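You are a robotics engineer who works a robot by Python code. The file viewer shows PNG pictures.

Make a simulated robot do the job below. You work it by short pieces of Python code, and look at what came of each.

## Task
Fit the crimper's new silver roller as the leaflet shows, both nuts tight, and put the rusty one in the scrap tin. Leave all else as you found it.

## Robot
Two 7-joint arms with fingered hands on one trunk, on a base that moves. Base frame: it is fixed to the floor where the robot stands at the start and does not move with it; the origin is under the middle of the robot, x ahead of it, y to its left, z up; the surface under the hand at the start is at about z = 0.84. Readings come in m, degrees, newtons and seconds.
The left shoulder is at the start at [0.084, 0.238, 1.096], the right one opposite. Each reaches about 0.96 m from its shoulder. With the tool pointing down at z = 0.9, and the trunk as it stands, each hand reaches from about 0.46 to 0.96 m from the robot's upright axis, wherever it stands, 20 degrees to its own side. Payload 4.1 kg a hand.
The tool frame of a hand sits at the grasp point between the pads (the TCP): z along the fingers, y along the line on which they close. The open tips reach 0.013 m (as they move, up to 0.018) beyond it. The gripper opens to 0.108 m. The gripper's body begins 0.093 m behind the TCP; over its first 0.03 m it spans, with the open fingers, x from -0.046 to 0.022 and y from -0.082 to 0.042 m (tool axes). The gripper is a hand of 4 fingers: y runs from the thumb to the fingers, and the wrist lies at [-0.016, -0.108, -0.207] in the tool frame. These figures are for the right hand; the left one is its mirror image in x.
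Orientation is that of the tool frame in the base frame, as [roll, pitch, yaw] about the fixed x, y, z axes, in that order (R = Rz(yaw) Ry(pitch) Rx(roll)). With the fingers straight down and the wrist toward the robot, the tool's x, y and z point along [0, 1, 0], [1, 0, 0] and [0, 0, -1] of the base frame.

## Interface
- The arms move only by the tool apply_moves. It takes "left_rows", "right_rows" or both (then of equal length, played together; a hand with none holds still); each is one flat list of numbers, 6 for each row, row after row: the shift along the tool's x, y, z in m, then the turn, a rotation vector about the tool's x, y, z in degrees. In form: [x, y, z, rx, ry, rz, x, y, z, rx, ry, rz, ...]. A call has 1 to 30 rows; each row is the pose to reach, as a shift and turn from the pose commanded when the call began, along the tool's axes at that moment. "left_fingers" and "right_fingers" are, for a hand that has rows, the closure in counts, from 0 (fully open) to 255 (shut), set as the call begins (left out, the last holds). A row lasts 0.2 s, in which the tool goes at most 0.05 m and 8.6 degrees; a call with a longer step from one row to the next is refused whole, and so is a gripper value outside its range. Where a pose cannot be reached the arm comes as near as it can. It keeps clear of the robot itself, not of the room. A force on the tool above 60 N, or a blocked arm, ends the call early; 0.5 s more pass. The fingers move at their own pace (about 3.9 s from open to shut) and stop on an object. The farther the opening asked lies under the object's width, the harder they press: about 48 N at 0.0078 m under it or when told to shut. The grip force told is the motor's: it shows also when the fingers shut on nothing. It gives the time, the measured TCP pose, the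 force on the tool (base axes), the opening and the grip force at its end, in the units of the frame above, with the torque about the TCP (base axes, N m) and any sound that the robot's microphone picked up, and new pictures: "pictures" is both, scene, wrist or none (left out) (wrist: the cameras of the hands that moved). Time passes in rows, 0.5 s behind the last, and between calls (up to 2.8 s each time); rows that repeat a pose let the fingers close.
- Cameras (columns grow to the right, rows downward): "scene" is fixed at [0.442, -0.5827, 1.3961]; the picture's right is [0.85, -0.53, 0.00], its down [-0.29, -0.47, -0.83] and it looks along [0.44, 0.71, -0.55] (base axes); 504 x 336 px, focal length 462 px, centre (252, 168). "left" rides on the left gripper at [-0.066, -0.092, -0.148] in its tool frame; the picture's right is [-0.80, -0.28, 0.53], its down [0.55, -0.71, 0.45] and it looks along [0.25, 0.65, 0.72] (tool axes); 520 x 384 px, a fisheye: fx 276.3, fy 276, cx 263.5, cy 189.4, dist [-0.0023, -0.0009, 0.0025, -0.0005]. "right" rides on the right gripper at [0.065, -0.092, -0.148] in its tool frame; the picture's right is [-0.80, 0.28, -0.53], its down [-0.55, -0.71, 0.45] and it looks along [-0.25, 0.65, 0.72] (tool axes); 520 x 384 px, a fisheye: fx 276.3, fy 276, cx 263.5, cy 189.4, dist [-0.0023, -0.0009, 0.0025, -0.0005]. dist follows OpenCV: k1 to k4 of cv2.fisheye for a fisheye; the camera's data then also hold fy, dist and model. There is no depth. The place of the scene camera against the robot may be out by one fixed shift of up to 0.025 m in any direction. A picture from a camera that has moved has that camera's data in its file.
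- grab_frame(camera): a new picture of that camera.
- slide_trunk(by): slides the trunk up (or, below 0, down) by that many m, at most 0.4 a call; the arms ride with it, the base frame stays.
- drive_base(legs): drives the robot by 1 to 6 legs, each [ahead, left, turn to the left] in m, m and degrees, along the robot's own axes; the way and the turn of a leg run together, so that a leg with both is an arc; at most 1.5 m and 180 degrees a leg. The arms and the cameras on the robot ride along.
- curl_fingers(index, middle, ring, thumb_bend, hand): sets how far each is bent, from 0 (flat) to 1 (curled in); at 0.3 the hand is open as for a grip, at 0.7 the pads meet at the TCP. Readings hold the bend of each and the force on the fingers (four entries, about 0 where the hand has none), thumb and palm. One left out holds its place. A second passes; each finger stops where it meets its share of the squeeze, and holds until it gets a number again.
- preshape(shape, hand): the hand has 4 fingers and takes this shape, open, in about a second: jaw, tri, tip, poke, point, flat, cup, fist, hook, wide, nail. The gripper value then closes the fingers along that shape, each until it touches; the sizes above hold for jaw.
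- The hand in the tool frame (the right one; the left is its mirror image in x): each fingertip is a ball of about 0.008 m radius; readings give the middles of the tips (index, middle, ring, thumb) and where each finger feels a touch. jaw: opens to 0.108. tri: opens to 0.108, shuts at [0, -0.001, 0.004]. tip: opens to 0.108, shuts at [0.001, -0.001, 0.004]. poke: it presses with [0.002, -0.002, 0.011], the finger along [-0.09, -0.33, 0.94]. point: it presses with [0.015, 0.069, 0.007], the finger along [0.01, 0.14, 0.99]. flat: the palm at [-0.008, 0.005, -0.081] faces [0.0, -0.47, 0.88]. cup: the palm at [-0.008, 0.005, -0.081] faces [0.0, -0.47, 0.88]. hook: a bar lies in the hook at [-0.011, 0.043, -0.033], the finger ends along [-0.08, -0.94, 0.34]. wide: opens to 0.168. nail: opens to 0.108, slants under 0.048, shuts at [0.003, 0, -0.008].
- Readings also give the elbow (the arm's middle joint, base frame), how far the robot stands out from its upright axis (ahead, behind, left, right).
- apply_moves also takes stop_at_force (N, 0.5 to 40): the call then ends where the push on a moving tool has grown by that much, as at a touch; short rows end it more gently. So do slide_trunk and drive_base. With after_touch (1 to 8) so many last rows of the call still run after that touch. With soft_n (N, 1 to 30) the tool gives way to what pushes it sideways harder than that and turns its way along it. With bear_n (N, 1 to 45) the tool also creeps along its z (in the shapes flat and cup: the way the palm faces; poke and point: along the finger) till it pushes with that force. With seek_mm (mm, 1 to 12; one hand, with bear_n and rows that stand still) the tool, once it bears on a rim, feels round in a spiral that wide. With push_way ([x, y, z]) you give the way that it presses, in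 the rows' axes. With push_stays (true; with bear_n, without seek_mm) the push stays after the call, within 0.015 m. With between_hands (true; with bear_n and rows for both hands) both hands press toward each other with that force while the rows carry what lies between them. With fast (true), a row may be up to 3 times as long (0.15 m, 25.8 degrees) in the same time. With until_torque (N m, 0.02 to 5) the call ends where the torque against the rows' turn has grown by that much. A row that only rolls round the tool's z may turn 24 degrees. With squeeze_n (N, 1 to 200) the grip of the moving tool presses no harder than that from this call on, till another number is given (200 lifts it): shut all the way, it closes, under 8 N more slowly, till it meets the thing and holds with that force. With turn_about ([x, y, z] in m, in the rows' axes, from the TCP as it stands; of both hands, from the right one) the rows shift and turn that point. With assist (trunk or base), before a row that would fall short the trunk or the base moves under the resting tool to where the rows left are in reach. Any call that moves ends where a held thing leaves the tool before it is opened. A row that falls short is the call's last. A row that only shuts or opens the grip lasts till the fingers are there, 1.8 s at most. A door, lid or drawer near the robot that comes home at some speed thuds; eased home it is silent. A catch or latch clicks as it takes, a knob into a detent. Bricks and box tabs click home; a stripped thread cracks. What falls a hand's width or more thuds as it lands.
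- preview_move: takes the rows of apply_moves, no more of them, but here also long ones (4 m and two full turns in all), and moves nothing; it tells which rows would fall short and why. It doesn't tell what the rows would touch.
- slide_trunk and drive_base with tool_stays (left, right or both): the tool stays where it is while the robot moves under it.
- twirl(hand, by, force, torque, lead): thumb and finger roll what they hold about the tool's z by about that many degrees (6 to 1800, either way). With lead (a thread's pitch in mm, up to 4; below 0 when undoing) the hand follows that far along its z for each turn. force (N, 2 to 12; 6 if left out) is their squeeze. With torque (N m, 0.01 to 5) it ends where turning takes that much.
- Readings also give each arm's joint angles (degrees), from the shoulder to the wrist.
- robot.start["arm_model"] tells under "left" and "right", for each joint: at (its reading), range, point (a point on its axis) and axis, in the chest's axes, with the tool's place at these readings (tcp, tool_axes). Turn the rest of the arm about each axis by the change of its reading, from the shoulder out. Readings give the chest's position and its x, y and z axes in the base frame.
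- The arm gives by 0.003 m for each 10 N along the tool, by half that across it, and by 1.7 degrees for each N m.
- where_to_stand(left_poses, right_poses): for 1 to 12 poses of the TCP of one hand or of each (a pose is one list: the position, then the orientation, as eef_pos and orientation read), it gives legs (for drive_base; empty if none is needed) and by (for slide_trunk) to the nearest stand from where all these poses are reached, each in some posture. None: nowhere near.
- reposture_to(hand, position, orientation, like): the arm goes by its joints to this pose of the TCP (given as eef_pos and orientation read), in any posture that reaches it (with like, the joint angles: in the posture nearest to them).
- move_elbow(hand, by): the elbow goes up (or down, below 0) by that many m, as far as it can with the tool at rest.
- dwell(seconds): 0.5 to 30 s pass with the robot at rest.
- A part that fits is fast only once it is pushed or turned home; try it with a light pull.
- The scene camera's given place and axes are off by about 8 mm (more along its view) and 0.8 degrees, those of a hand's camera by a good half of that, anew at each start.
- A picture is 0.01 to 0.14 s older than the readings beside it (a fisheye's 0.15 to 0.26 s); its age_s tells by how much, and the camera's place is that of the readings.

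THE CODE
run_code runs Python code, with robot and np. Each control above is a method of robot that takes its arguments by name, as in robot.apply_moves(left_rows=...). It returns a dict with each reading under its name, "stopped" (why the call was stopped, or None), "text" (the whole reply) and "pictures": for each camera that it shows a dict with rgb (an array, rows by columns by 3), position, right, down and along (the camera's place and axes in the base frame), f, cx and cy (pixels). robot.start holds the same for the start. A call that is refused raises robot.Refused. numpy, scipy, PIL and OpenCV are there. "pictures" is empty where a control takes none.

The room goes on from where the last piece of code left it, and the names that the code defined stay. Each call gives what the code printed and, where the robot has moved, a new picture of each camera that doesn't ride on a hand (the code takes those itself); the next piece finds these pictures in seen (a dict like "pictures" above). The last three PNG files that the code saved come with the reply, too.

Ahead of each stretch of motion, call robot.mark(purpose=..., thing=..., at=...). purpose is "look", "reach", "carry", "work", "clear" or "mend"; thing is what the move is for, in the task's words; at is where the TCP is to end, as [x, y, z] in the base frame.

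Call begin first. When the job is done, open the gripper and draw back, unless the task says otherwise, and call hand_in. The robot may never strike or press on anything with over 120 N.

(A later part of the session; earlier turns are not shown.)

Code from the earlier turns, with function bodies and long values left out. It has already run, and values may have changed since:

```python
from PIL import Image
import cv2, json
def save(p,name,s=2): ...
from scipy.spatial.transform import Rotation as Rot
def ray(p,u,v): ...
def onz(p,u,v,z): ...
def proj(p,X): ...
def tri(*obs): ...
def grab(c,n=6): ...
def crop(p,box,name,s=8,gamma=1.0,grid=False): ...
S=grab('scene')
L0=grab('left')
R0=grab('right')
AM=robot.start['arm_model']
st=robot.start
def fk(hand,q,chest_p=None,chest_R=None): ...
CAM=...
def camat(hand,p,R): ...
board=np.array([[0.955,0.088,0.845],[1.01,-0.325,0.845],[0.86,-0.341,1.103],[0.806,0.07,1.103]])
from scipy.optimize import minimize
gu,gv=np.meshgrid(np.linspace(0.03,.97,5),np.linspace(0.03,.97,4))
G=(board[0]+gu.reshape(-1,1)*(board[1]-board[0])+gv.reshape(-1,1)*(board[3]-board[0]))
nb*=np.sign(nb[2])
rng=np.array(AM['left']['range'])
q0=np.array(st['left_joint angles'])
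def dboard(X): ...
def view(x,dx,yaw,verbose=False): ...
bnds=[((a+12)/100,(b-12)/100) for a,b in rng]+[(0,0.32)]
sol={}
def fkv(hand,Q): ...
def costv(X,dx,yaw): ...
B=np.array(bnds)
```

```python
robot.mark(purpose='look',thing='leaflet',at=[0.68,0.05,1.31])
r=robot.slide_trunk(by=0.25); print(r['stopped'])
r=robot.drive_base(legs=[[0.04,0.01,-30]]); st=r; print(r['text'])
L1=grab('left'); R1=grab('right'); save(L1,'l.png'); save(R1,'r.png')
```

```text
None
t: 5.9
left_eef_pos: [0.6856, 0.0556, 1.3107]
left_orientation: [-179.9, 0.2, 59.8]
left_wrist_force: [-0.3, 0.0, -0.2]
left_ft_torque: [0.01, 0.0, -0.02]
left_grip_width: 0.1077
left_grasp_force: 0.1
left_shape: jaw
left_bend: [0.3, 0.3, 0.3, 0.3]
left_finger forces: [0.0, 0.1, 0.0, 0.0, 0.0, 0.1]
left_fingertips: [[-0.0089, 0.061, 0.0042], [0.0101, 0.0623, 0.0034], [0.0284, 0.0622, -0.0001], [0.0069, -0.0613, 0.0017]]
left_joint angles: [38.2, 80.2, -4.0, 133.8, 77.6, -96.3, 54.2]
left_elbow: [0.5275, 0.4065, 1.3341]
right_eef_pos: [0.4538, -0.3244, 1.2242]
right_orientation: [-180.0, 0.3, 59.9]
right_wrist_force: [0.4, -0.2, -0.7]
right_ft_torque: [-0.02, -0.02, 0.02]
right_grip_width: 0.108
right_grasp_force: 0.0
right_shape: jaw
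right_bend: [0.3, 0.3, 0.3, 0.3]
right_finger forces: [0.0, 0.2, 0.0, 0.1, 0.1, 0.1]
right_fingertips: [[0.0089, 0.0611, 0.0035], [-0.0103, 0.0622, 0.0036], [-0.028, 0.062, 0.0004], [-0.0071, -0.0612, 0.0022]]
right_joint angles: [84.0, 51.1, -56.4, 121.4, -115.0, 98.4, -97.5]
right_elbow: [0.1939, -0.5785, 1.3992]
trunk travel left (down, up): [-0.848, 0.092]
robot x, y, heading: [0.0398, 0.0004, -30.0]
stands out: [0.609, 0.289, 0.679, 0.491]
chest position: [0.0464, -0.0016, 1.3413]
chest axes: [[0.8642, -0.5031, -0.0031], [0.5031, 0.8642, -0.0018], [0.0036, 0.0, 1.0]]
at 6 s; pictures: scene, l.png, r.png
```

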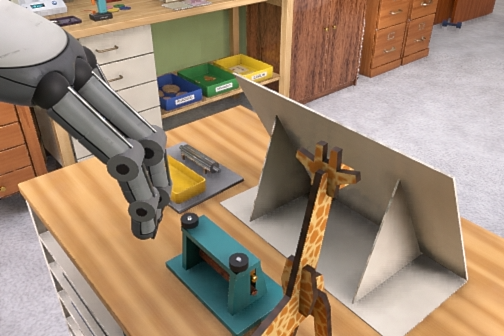

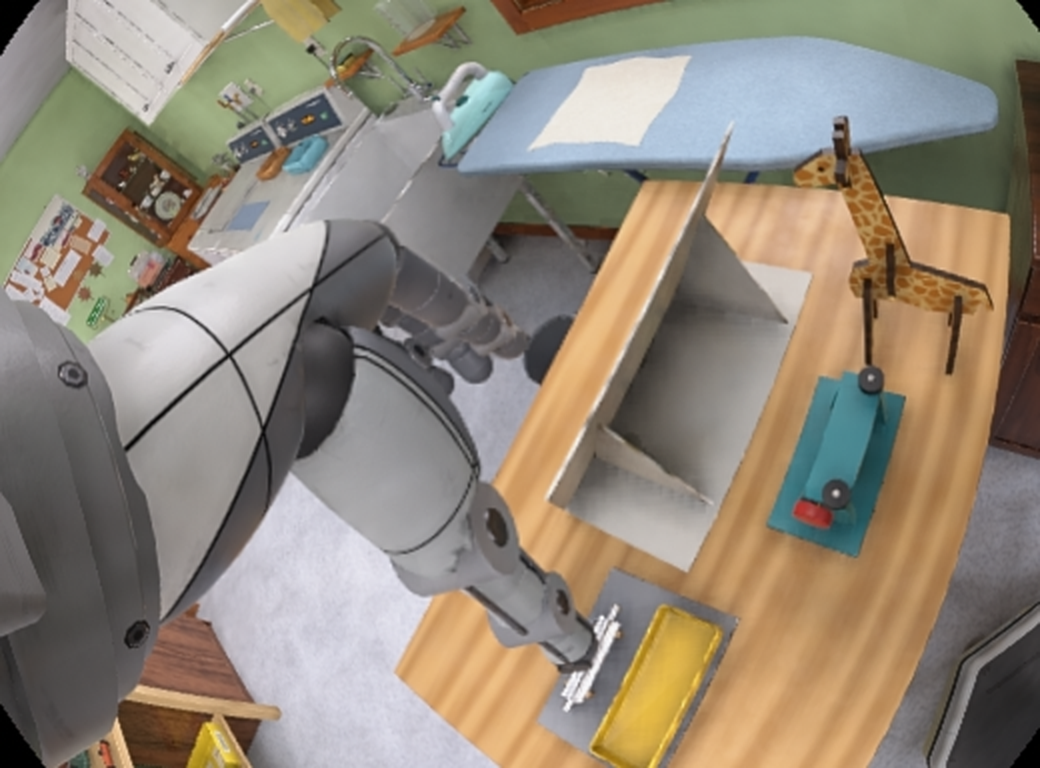

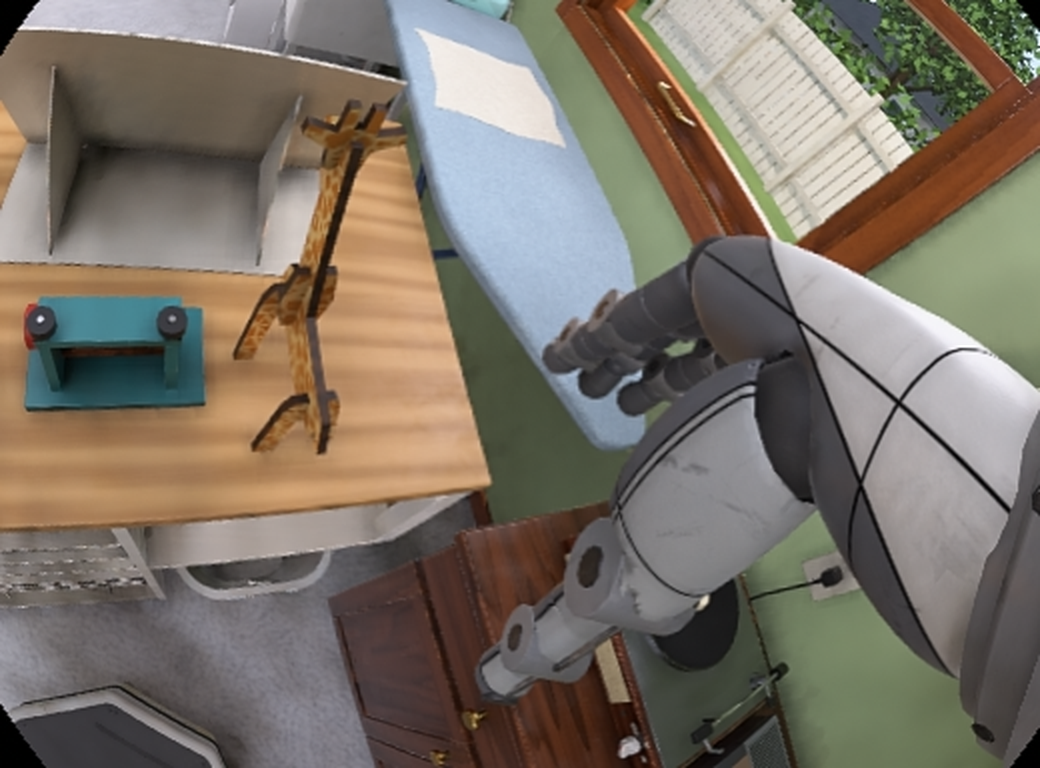

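```python
print('TL',tri((L1,546/2,498/2),(S,699/3,219/3)),'TR',tri((L1,733/2,122/2),(S,1360/3,532/3),(R1,405/2,80/2)))
B[7]=(0.251,0.252); B[3]=(0.28,1.3)
sols=[]
for lim in [(-0.6,0.3),(0.3,1.0),(1.0,1.45)]:
    B[6]=lim; best=(1e9,None)
    for rep in range(2):
        X=B[:,0]+np.random.rand(20000,8)*(B[:,1]-B[:,0])
        for it in range(40):
            c=costv(X,0.042,-30.2); i=np.argsort(c)[:60]; E=X[i]
            if c[i[0]]<best[0]: best=(c[i[0]],E[0].copy())
            X=np.clip(np.r_[E,E[np.random.randint(0,20,1500)]+np.random.multivariate_normal(np.zeros(8),np.cov(E.T)*0.3+1e-5*np.eye(8),1500)],B[:,0],B[:,1])
    sols.append((best[1],)+view(best[1],0.042,-30.2,True))
def pose(h,r=None):
    r=r or st
    return np.array(r[h+'_eef_pos']),Rot.from_euler('xyz',r[h+'_orientation'],degrees=True).as_matrix()
CMD={h:pose(h) for h in ['left','right']}
def E(r,p,y): return Rot.from_euler('xyz',[r,p,y],degrees=True).as_matrix()
def path(h,wps,step=0.04,ang=7.5,start=None):
    p,R=start or CMD[h]; out=[]
    for w in wps:
        p2=np.array(w[0],float); R2=R if w[1] is None else w[1]; s=w[2] if len(w)>2 else step
        rv=Rot.from_matrix(R.T@R2).as_rotvec()
        n=max(1,int(np.ceil(max(np.linalg.norm(p2-p)/s,np.degrees(np.linalg.norm(rv))/ang)-1e-6)))
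        for i in range(1,n+1): out.append((p+(p2-p)*i/n,R@Rot.from_rotvec(rv*i/n).as_matrix()))
        p,R=p2,R2
    return out
def torows(h,ps):
    p0,R0_=CMD[h]; rows=[]
    for p,R in ps: rows+=list(R0_.T@(p-p0))+list(Rot.from_matrix(R0_.T@R).as_rotvec(degrees=True))
    return [float(x) for x in rows]
for s in sols:
    ps=path('left',[(s[1],s[2])]); print(len(ps),robot.preview_move(left_rows=torows('left',ps))['text'])
```

```text
TL (array([0.8175, 0.0699, 1.0978]), [0.005072658536345877, 0.0050726585363460005]) TR (array([ 0.862 , -0.3405,  1.1064]), [0.0008633122539941344, 0.005309925931415735, 0.005373169336067873])
0.042 -30.2 q [ 67.  47. -32.  28.  78. -77. -11.] trunk 0.251 tcp [0.9644 0.0469 1.0808] [-165.   17.   58.] cam [0.9126 0.0613 1.2593] res 0.15 0.44 pen 0.0252
0.042 -30.2 q [  63.   56.  -38.   29.   93. -103.   79.] trunk 0.251 tcp [0.8946 0.1217 1.0953] [-115.   -4.  153.] cam [1.0053 0.1717 1.2366] res 0.18 0.43 pen 0.0341
0.042 -30.2 q [  95.   50.  -93.   36.  139. -103.  145.] trunk 0.252 tcp [ 0.8619 -0.0851  1.2331] [-134.  -29. -166.] cam [ 0.9872 -0.0082  1.3476] res 0.22 0.45 pen 0.0321
10 every row is in reach
left fingertips at the last pose, as now bent (base frame): [[1.004, 0.005, 1.066], [1.015, 0.02, 1.06], [1.025, 0.035, 1.058], [0.917, 0.088, 1.092]]
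15 every row is in reach
left fingertips at the last pose, as now bent (base frame): [[0.907, 0.14, 1.039], [0.89, 0.149, 1.039], [0.876, 0.16, 1.042], [0.877, 0.099, 1.151]]
21 every row is in reach
left fingertips at the last pose, as now bent (base frame): [[0.836, -0.051, 1.188], [0.819, -0.054, 1.197], [0.804, -0.055, 1.208], [0.885, -0.123, 1.274]]
at 6 s; pictures: scene
```

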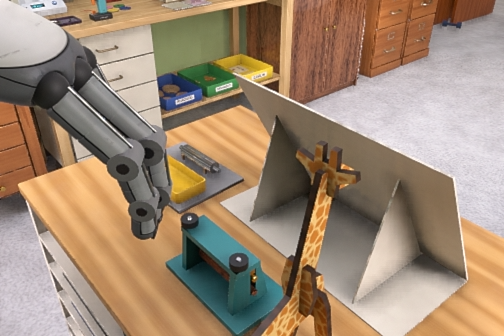

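```python
def show(r,h):
    print('t',r['t'],'stop',r['stopped'],'pos',r[h+'_eef_pos'],r[h+'_orientation'],'F',r[h+'_wrist_force'],'T',r[h+'_ft_torque'],'w',r[h+'_grip_width'],'g',r[h+'_grasp_force'],'ff',r[h+'_finger forces'],'q',r[h+'_joint angles'],'elb',r[h+'_elbow'])
    extra=[l for l in r['text'].split('\n') if not l.startswith(('t:','left_','right_','trunk travel','robot x','stands out','chest '))]
    if extra: print('  >>',extra)
def go(h,wps,fingers=None,step=0.04,ang=7.5,hold=0,quiet=False,**kw):
    global st
    ps=path(h,wps,step,ang); ps+=[ps[-1]]*hold
    while ps:
        chunk,ps=ps[:30],ps[30:]
        a={h+'_rows':torows(h,chunk)}
        if fingers is not None: a[h+'_fingers']=int(fingers)
        r=robot.apply_moves(**a,**kw); st=r
        if r['stopped'] or 'bear_n' in kw or 'soft_n' in kw: CMD[h]=pose(h,r)
        else: CMD[h]=chunk[-1]
        if not quiet or r['stopped']: show(r,h)
        if r['stopped']: break
    return r
Rl=E(-162,17,58)
wps=[([0.90,0.04,1.24],E(-168,12,59)),([0.975,0.03,1.125],Rl)]
t=robot.preview_move(left_rows=torows('left',path('left',wps)))['text']; print(t)
if t.startswith('every'):
    robot.mark(purpose='look',thing='leaflet',at=[0.975,0.03,1.125])
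    go('left',wps)
    L2=grab('left',12); save(L2,'l.png',3)
```

```text
left hand would fall short: row 10 (row 10: the arm is stretched; short by 0.023 m and 1.0 degrees; no clear posture reaches the last pose from here; it does with the base 0.1 m ahead and 0.0 to the left; it does with the tool turned by [5.0, -30.0, 0.0] degrees about the base axes; with assist the robot looks for a place from which the rows are in reach)
left fingertips at the last pose, as now bent (base frame): [[1.013, -0.012, 1.107], [1.023, 0.003, 1.101], [1.034, 0.017, 1.099], [0.929, 0.072, 1.14]]
at 6 s; pictures: scene
```

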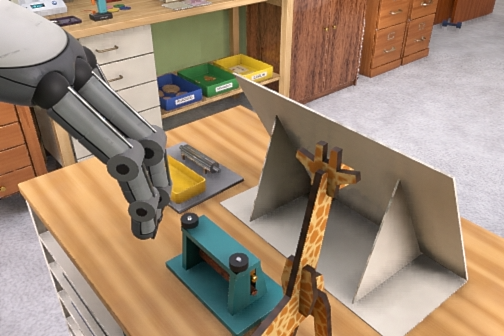

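```python
Rl=E(-164,17,58)
wps=[([0.89,0.05,1.24],E(-168,12,59)),([0.96,0.045,1.095],Rl)]
t=robot.preview_move(left_rows=torows('left',path('left',wps)))['text']; print(t)
if t.startswith('every'):
    robot.mark(purpose='look',thing='leaflet',at=[0.96,0.045,1.095])
    go('left',wps)
    L2=grab('left',12); save(L2,'l.png',3)
```

```text
every row is in reach
left fingertips at the last pose, as now bent (base frame): [[0.999, 0.003, 1.078], [1.009, 0.018, 1.073], [1.02, 0.033, 1.071], [0.914, 0.086, 1.108]]
t 8.5 stop None pos [0.962, 0.0454, 1.0936] [-163.5, 17.1, 58.0] F [0.8, 0.6, 0.2] T [-0.01, -0.01, -0.02] w 0.108 g 0.0 ff [0.0, 0.0, 0.1, 0.0, 0.0, 0.0] q [67.3, 47.4, -28.4, 30.7, 75.3, -80.9, -10.0] elb [0.6176, 0.1706, 1.3079]
  >> ["left joints allow a turn about the tool's z of: [0.0, -70.0]"]
at 8 s; pictures: scene, l.png
```

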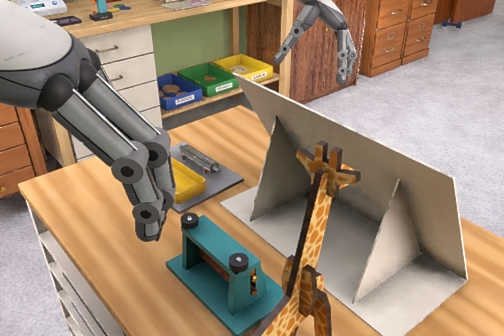

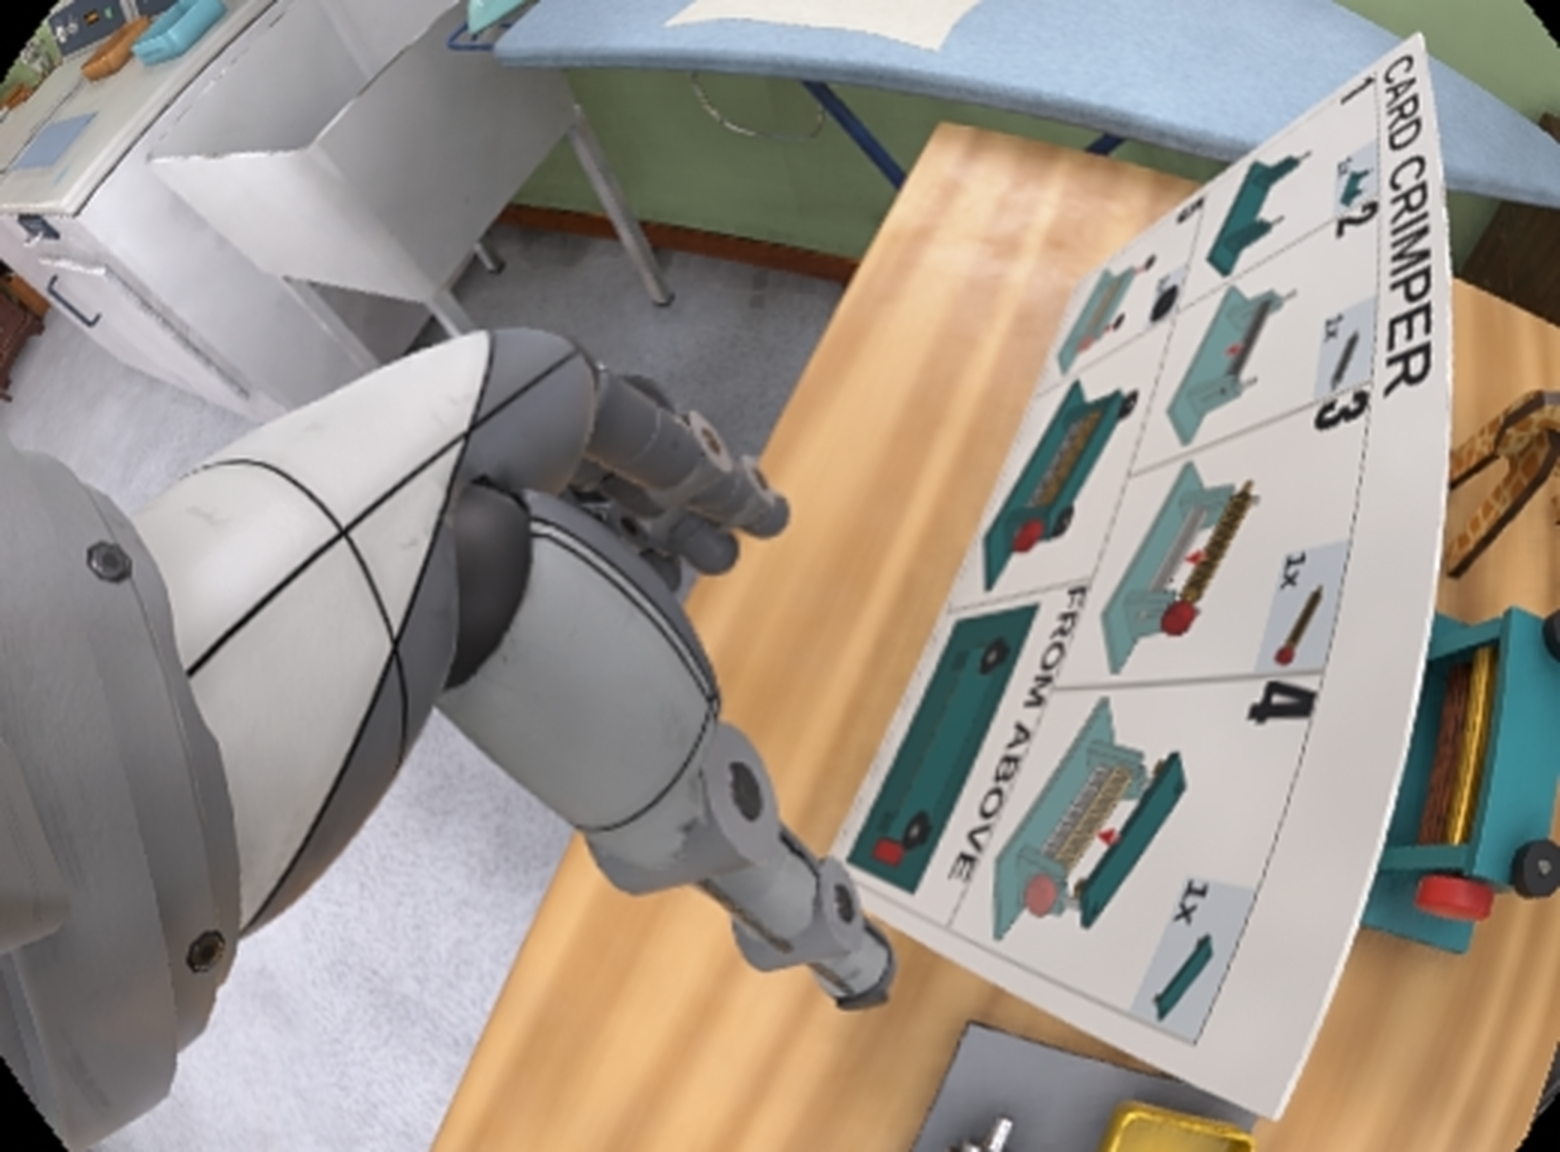

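```python
L2=grab('left',24)
def onplane(p,u,v,X0,n):
    o,d=ray(p,u,v); return o+d*((X0-o)@n)/(d@n)
cs=[onplane(L2,u/3,v/3,board[0],nb) for u,v in [(1420,33),(1278,1118),(815,880),(1072,287)]]
print(cs)
def warp(p,c00,c10,c11,c01,W,H):
    a,b=np.meshgrid(np.linspace(0,1,W),np.linspace(0,1,H)); a=a[...,None]; b=b[...,None]
    X=c00*(1-a)*(1-b)+c10*a*(1-b)+c11*a*b+c01*(1-a)*b
    uv=proj(p,X).astype(np.float32)-0.5
    return cv2.remap(p['rgb'],uv[...,0],uv[...,1],cv2.INTER_CUBIC)
im=warp(L2,*cs,1680,1200); Image.fromarray(im).save('a.png')
crop(L2,(270,130,460,360),None,7).rotate(90+15,expand=True,resample=Image.BICUBIC).save('b.png')
crop(L2,(440,180,520,330),'c.png',8,0.8)
```

```text
[array([ 0.8668, -0.3515,  1.095 ]), array([0.8159, 0.0698, 1.0861]), array([0.9789, 0.0887, 0.8041]), array([ 1.0226, -0.3358,  0.826 ])]
at 8 s; pictures: a.png, b.png, c.png
```

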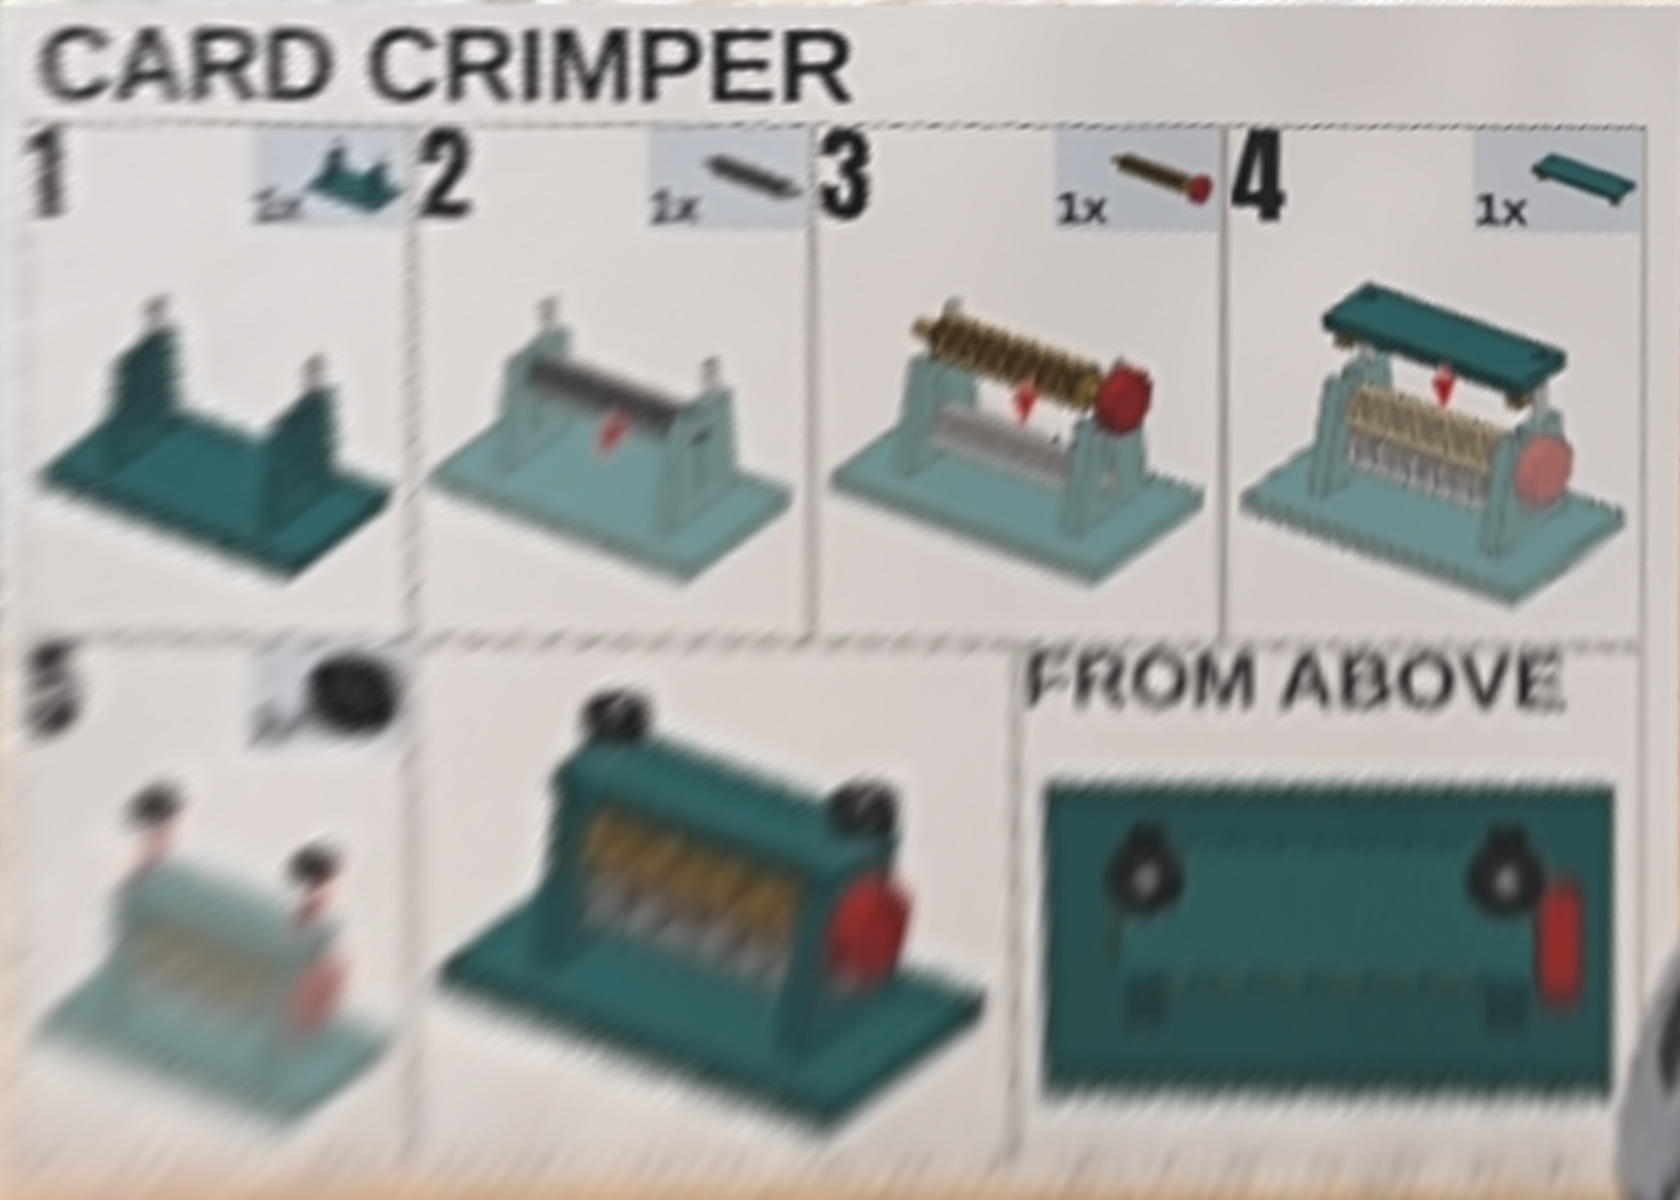

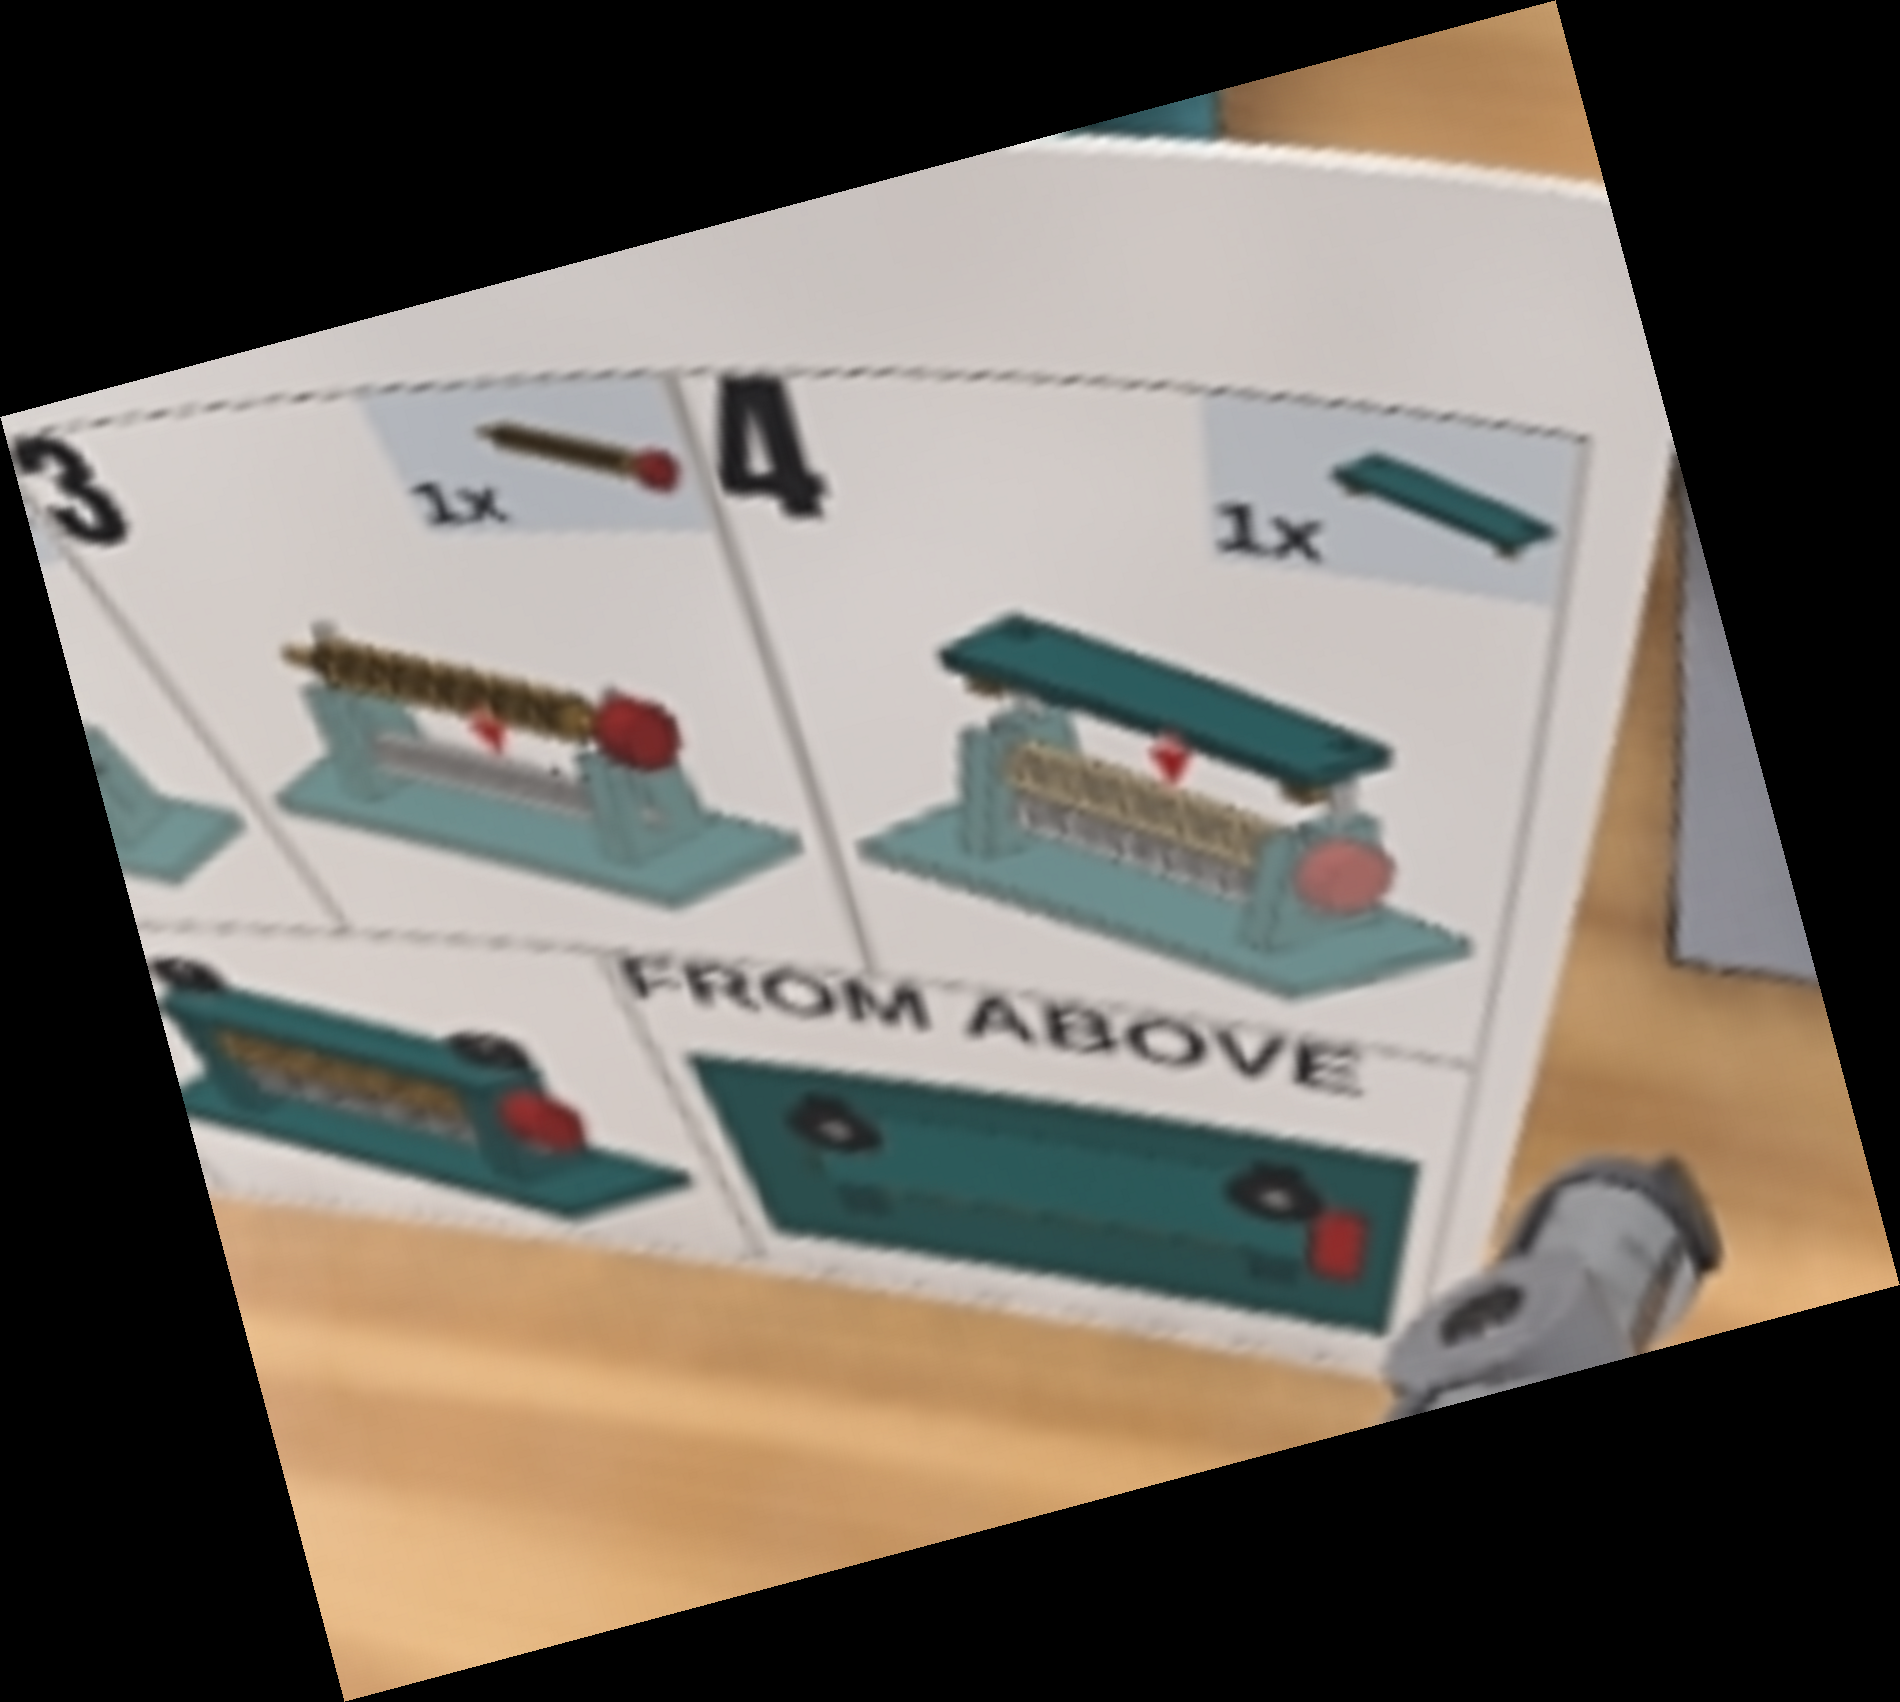

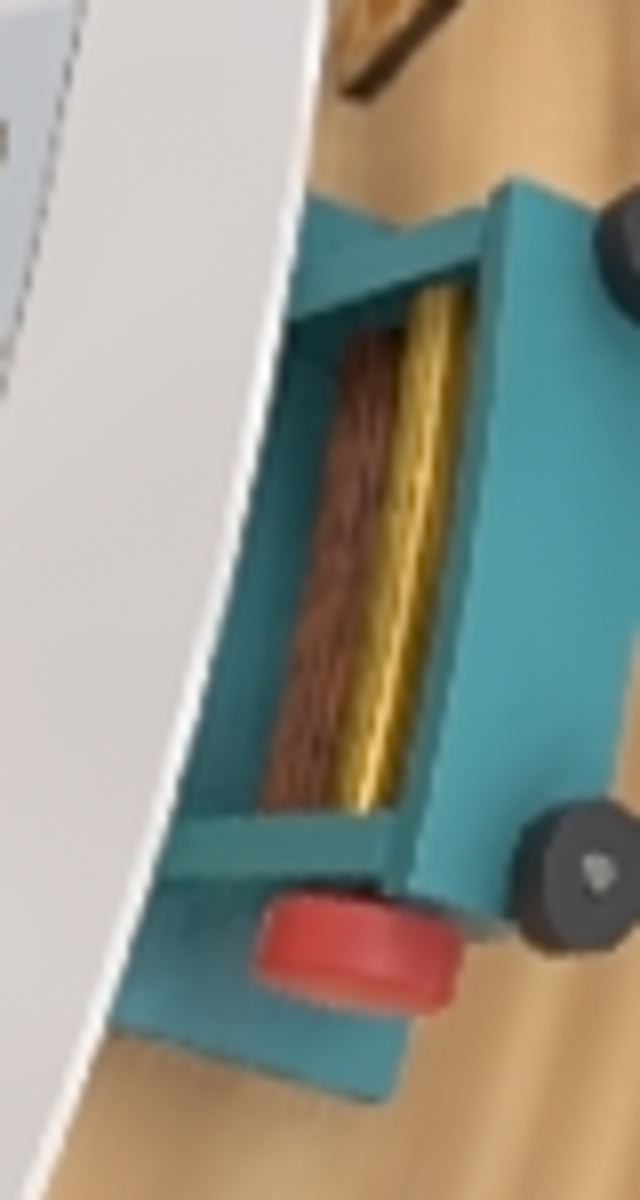

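```python
print('ear',tri((S,893/3,455/3),(R1,306/2,122/2),(L1,843/2,180/2)))
print('nutR',tri((S,716/3,777/3),(R1,172/2,318/2),(L1,871/2,379/2)))
print('nutL',tri((S,569/3,655/3),(R1,39/2,318/2),(L1,836/2,493/2)))
print('fore foot',onz(R1,237/2,357/2,0.84),onz(L1,868/2,365/2,0.84),'hind',onz(R1,254/2,448/2,0.84),onz(L1,949/2,373/2,0.84))
RD=E(180,0,97.5)
robot.mark(purpose='reach',thing='left nut',at=[0.655,-0.07,1.04])
go('left',[([0.89,0.05,1.24],E(-168,12,62)),([0.76,0.03,1.23],E(-176,4,76)),([0.68,0.0,1.13],E(180,0,88))])
L3=grab('left',8); save(L3,'l.png',2)
```

```text
ear (array([ 0.7091, -0.2518,  1.142 ]), [0.0038922867077097437, 0.004324302302420855, 0.0005535154711010527])
nutR (array([ 0.6712, -0.1852,  0.9472]), [0.0028350269975011256, 0.00294425881200077, 0.0019550881569567963])
nutL (array([ 0.6537, -0.0665,  0.9452]), [0.004259290342866664, 0.005741306374900095, 0.0037294048470230125])
fore foot [ 0.7042 -0.2511  0.84  ] [ 0.7039 -0.252   0.84  ] hind [ 0.6048 -0.2759  0.84  ] [ 0.6048 -0.2805  0.84  ]
t 12.2 stop None pos [0.679, 0.0, 1.1302] [-179.7, -0.3, 88.1] F [-0.7, 0.7, 0.7] T [-0.02, 0.0, 0.0] w 0.108 g 0.0 ff [0.1, 0.0, 0.0, 0.0, 0.1, 0.0] q [36.6, 63.7, -35.4, 137.9, 40.1, -107.6, 88.9] elb [0.5521, 0.3403, 1.2277]
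  >> ["left joints allow a turn about the tool's z of: [270.0, -70.0]"]
at 12 s; pictures: scene, l.png
```

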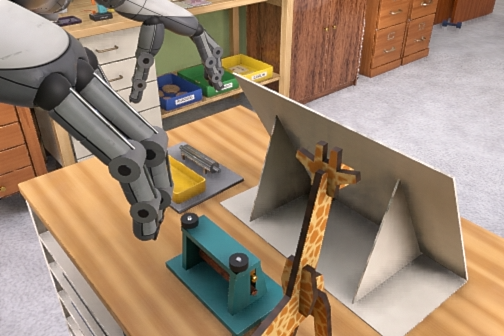

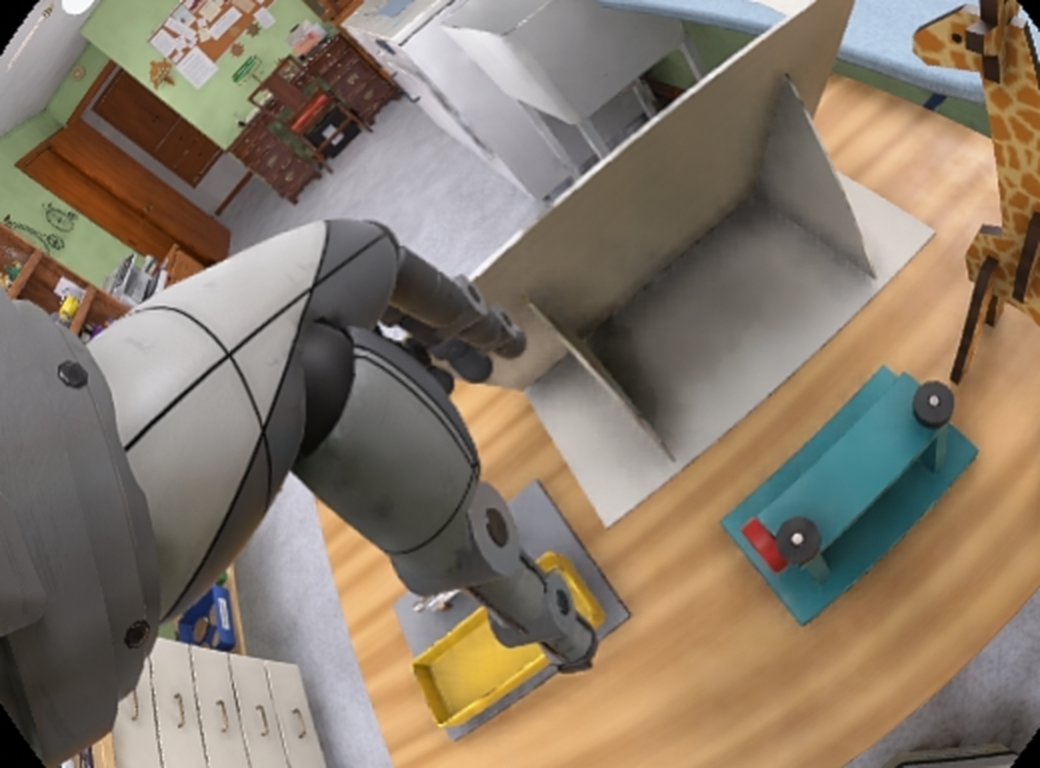

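```python
RD=E(180,0,98)
wps=[([0.654,-0.066,1.02],RD)]
print(robot.preview_move(left_rows=torows('left',path('left',wps+[([0.654,-0.066,0.93],RD),([0.671,-0.185,0.93],RD),([0.68,-0.125,0.87],RD),([0.58,0.1,0.85],RD),([0.8,0.2,0.86],RD)],step=0.05)))['text'])
go('left',wps)
r=robot.preshape(shape='tip',hand='left'); st=r; show(r,'left'); print(r['left_fingertips'],r['left_bend'])
L4=grab('left',12); save(L4,'l.png',2); S4=grab('scene',12); R4=grab('right',12); save(R4,'r.png',2); st4=st
```

```text
every row is in reach
left fingertips at the last pose, as now bent (base frame): [[0.86, 0.201, 0.857], [0.858, 0.22, 0.857], [0.856, 0.238, 0.861], [0.737, 0.2, 0.859]]
t 13.5 stop None pos [0.6514, -0.066, 1.0196] [-179.8, -0.3, 97.9] F [-0.4, 0.1, 0.1] T [0.03, 0.0, -0.02] w 0.108 g 0.0 ff [0.0, 0.0, 0.0, 0.0, 0.0, 0.0] q [37.6, 49.5, -54.1, 128.9, 23.8, -111.5, 103.8] elb [0.5484, 0.2707, 1.1544]
  >> ["left joints allow a turn about the tool's z of: [290.0, -50.0]"]
t 14.4 stop None pos [0.6507, -0.0669, 1.0203] [-179.8, -0.2, 97.9] F [0.6, 0.7, -0.2] T [0.0, -0.01, 0.0] w 0.1005 g 0.0 ff [0.1, 0.0, 0.0, 0.0, 0.0, 0.1] q [37.7, 49.5, -54.0, 128.8, 23.9, -111.5, 103.8] elb [0.5461, 0.2694, 1.1581]
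[[-0.0006, 0.0612, 0.0033], [0.0102, -0.0036, -0.0464], [0.027, -0.0066, -0.057], [0.0069, -0.0613, 0.0017]] [0.31, 0.9, 0.94, 0.31]
at 21 s; pictures: scene, l.png, r.png
```

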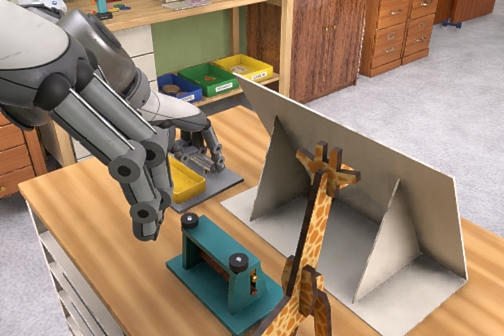

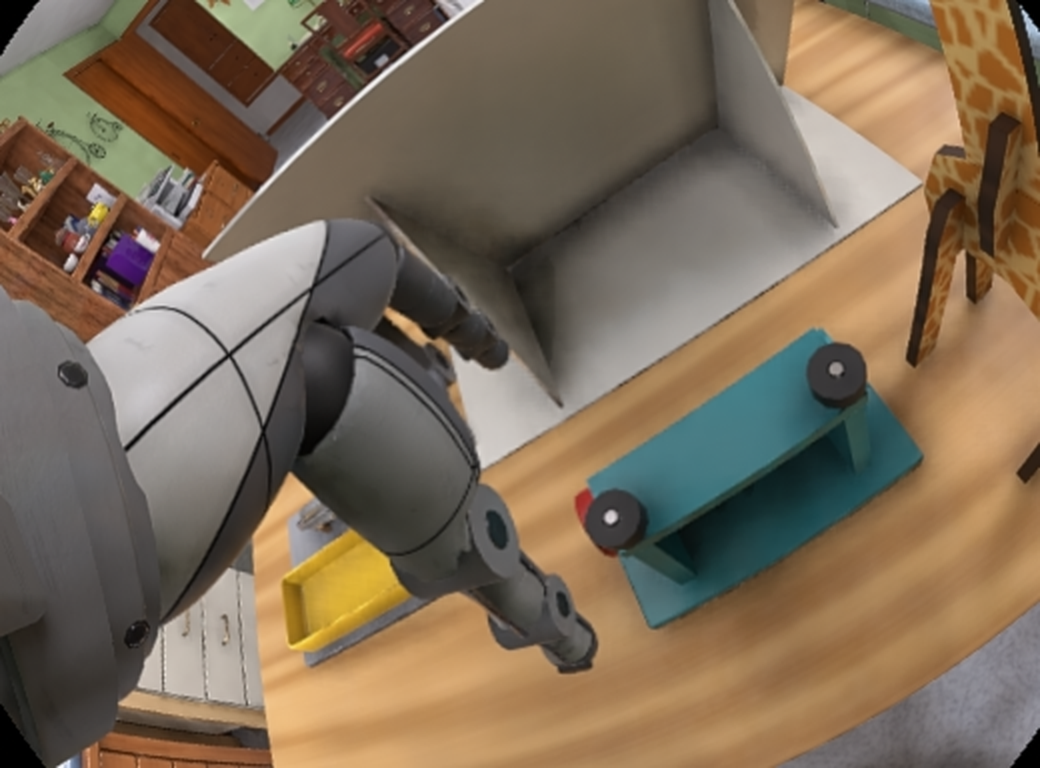

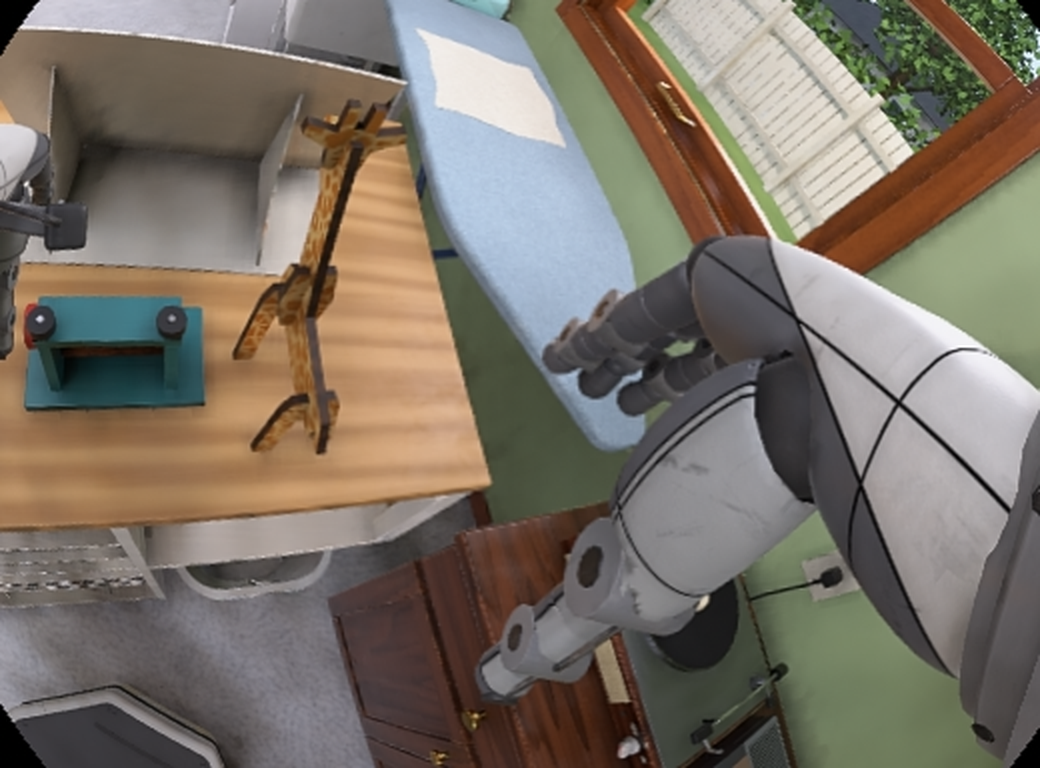

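```python
V=dict(S=S,L0=L0,R0=R0,L1=L1,R1=R1,L2=L2,L3=L3,L4=L4)
OBS={}
def add(v,s,**k):
    for n,(a,b) in k.items(): OBS[v,n]=np.array([a/s,b/s])
add('S',3,NL=(568,655),NR=(716,777),Bnl=(497,788),Bnr=(712,1002),Tfl=(611,645),Tfr=(780,780),Mnr=(537,634),Mfr=(731,537),Mnl=(366,502),Snl=(661,609),F1=(752,664),F2=(1058,910),TR=(1360,532),TL=(699,219))
add('L0',2,NL=(1026,53),Bfl=(938,126),Mnr=(886,202),Mfr=(752,133),Mnl=(711,375),Mfl=(598,271),Snl=(837,151),F1=(879,104))
add('R0',2,NL=(568,282),Bnl=(413,386),Bfl=(459,264),Tfl=(546,252),Mnr=(316,208),Mfr=(393,97),Mnl=(75,94),Snl=(389,169),F1=(481,215),TR=(957,247))
add('L1',2,NL=(836,493),NR=(871,379),Bnl=(858,556),Bnr=(906,395),Bfl=(767,524),Bfr=(819,377),Mnr=(741,620),Mfr=(615,568),Snl=(688,570),Snr=(811,273),F1=(713,504),F2=(787,322),TR=(733,122),TL=(546,498))
add('R1',2,NL=(39,318),NR=(172,318),Bnl=(25,404),Bnr=(204,402),Bfr=(202,308),Tfr=(181,298),Tfl=(39,296),F1=(51,254),F2=(259,264),TR=(405,80))
add('L2',3,NL=(1544,867),Bnl=(1466,953),Tfl=(1474,873),Tfr=(1512,606),TR=(1420,33),TL=(1278,1118),Mfr=(969,1023))
add('L3',2,NL=(797,539),NR=(934,401),Bnl=(804,624),Bnr=(978,451),Bfl=(721,521),Bfr=(884,365),Tfl=(758,516),Tfr=(905,371),Mnr=(631,613),Mfr=(538,479),Snl=(607,527),Snr=(935,233),F1=(674,461),F2=(875,277))
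add('L4',2,NL=(611,517),NR=(837,369),Bnl=(650,626),Bnr=(923,456),Tfl=(587,479),Tfr=(814,327),Snr=(921,184),F1=(562,406),F2=(837,226),TL=(202,256))
def montage(keys,name,R=10,s=9,cols=9,pred=None):
    from PIL import ImageDraw
    rows=(len(keys)+cols-1)//cols; W=2*R*s; M=Image.new('RGB',(cols*(W+4),rows*(W+4)))
    for i,k in enumerate(keys):
        u,v=OBS[k]; a=(255*(V[k[0]]['rgb']/255.)**0.8).astype(np.uint8)
        im=Image.fromarray(a).transform((W,W),Image.EXTENT,(u-R,v-R,u+R,v+R),Image.BICUBIC); d=ImageDraw.Draw(im)
        d.ellipse((W/2-2,W/2-2,W/2+2,W/2+2),fill=(255,0,255)); d.text((2,2),k[0]+' '+k[1],fill=(255,255,0))
        if pred and k in pred:
            q=(pred[k]-OBS[k])*s+W/2; d.ellipse((q[0]-2,q[1]-2,q[0]+2,q[1]+2),fill=(0,255,0))
        M.paste(im,((i%cols)*(W+4),(i//cols)*(W+4)))
    M.save(name)
ks=list(OBS); montage(ks[:45],'a.png'); montage(ks[45:],'b.png')
```

```text
at 21 s; pictures: a.png, b.png
```

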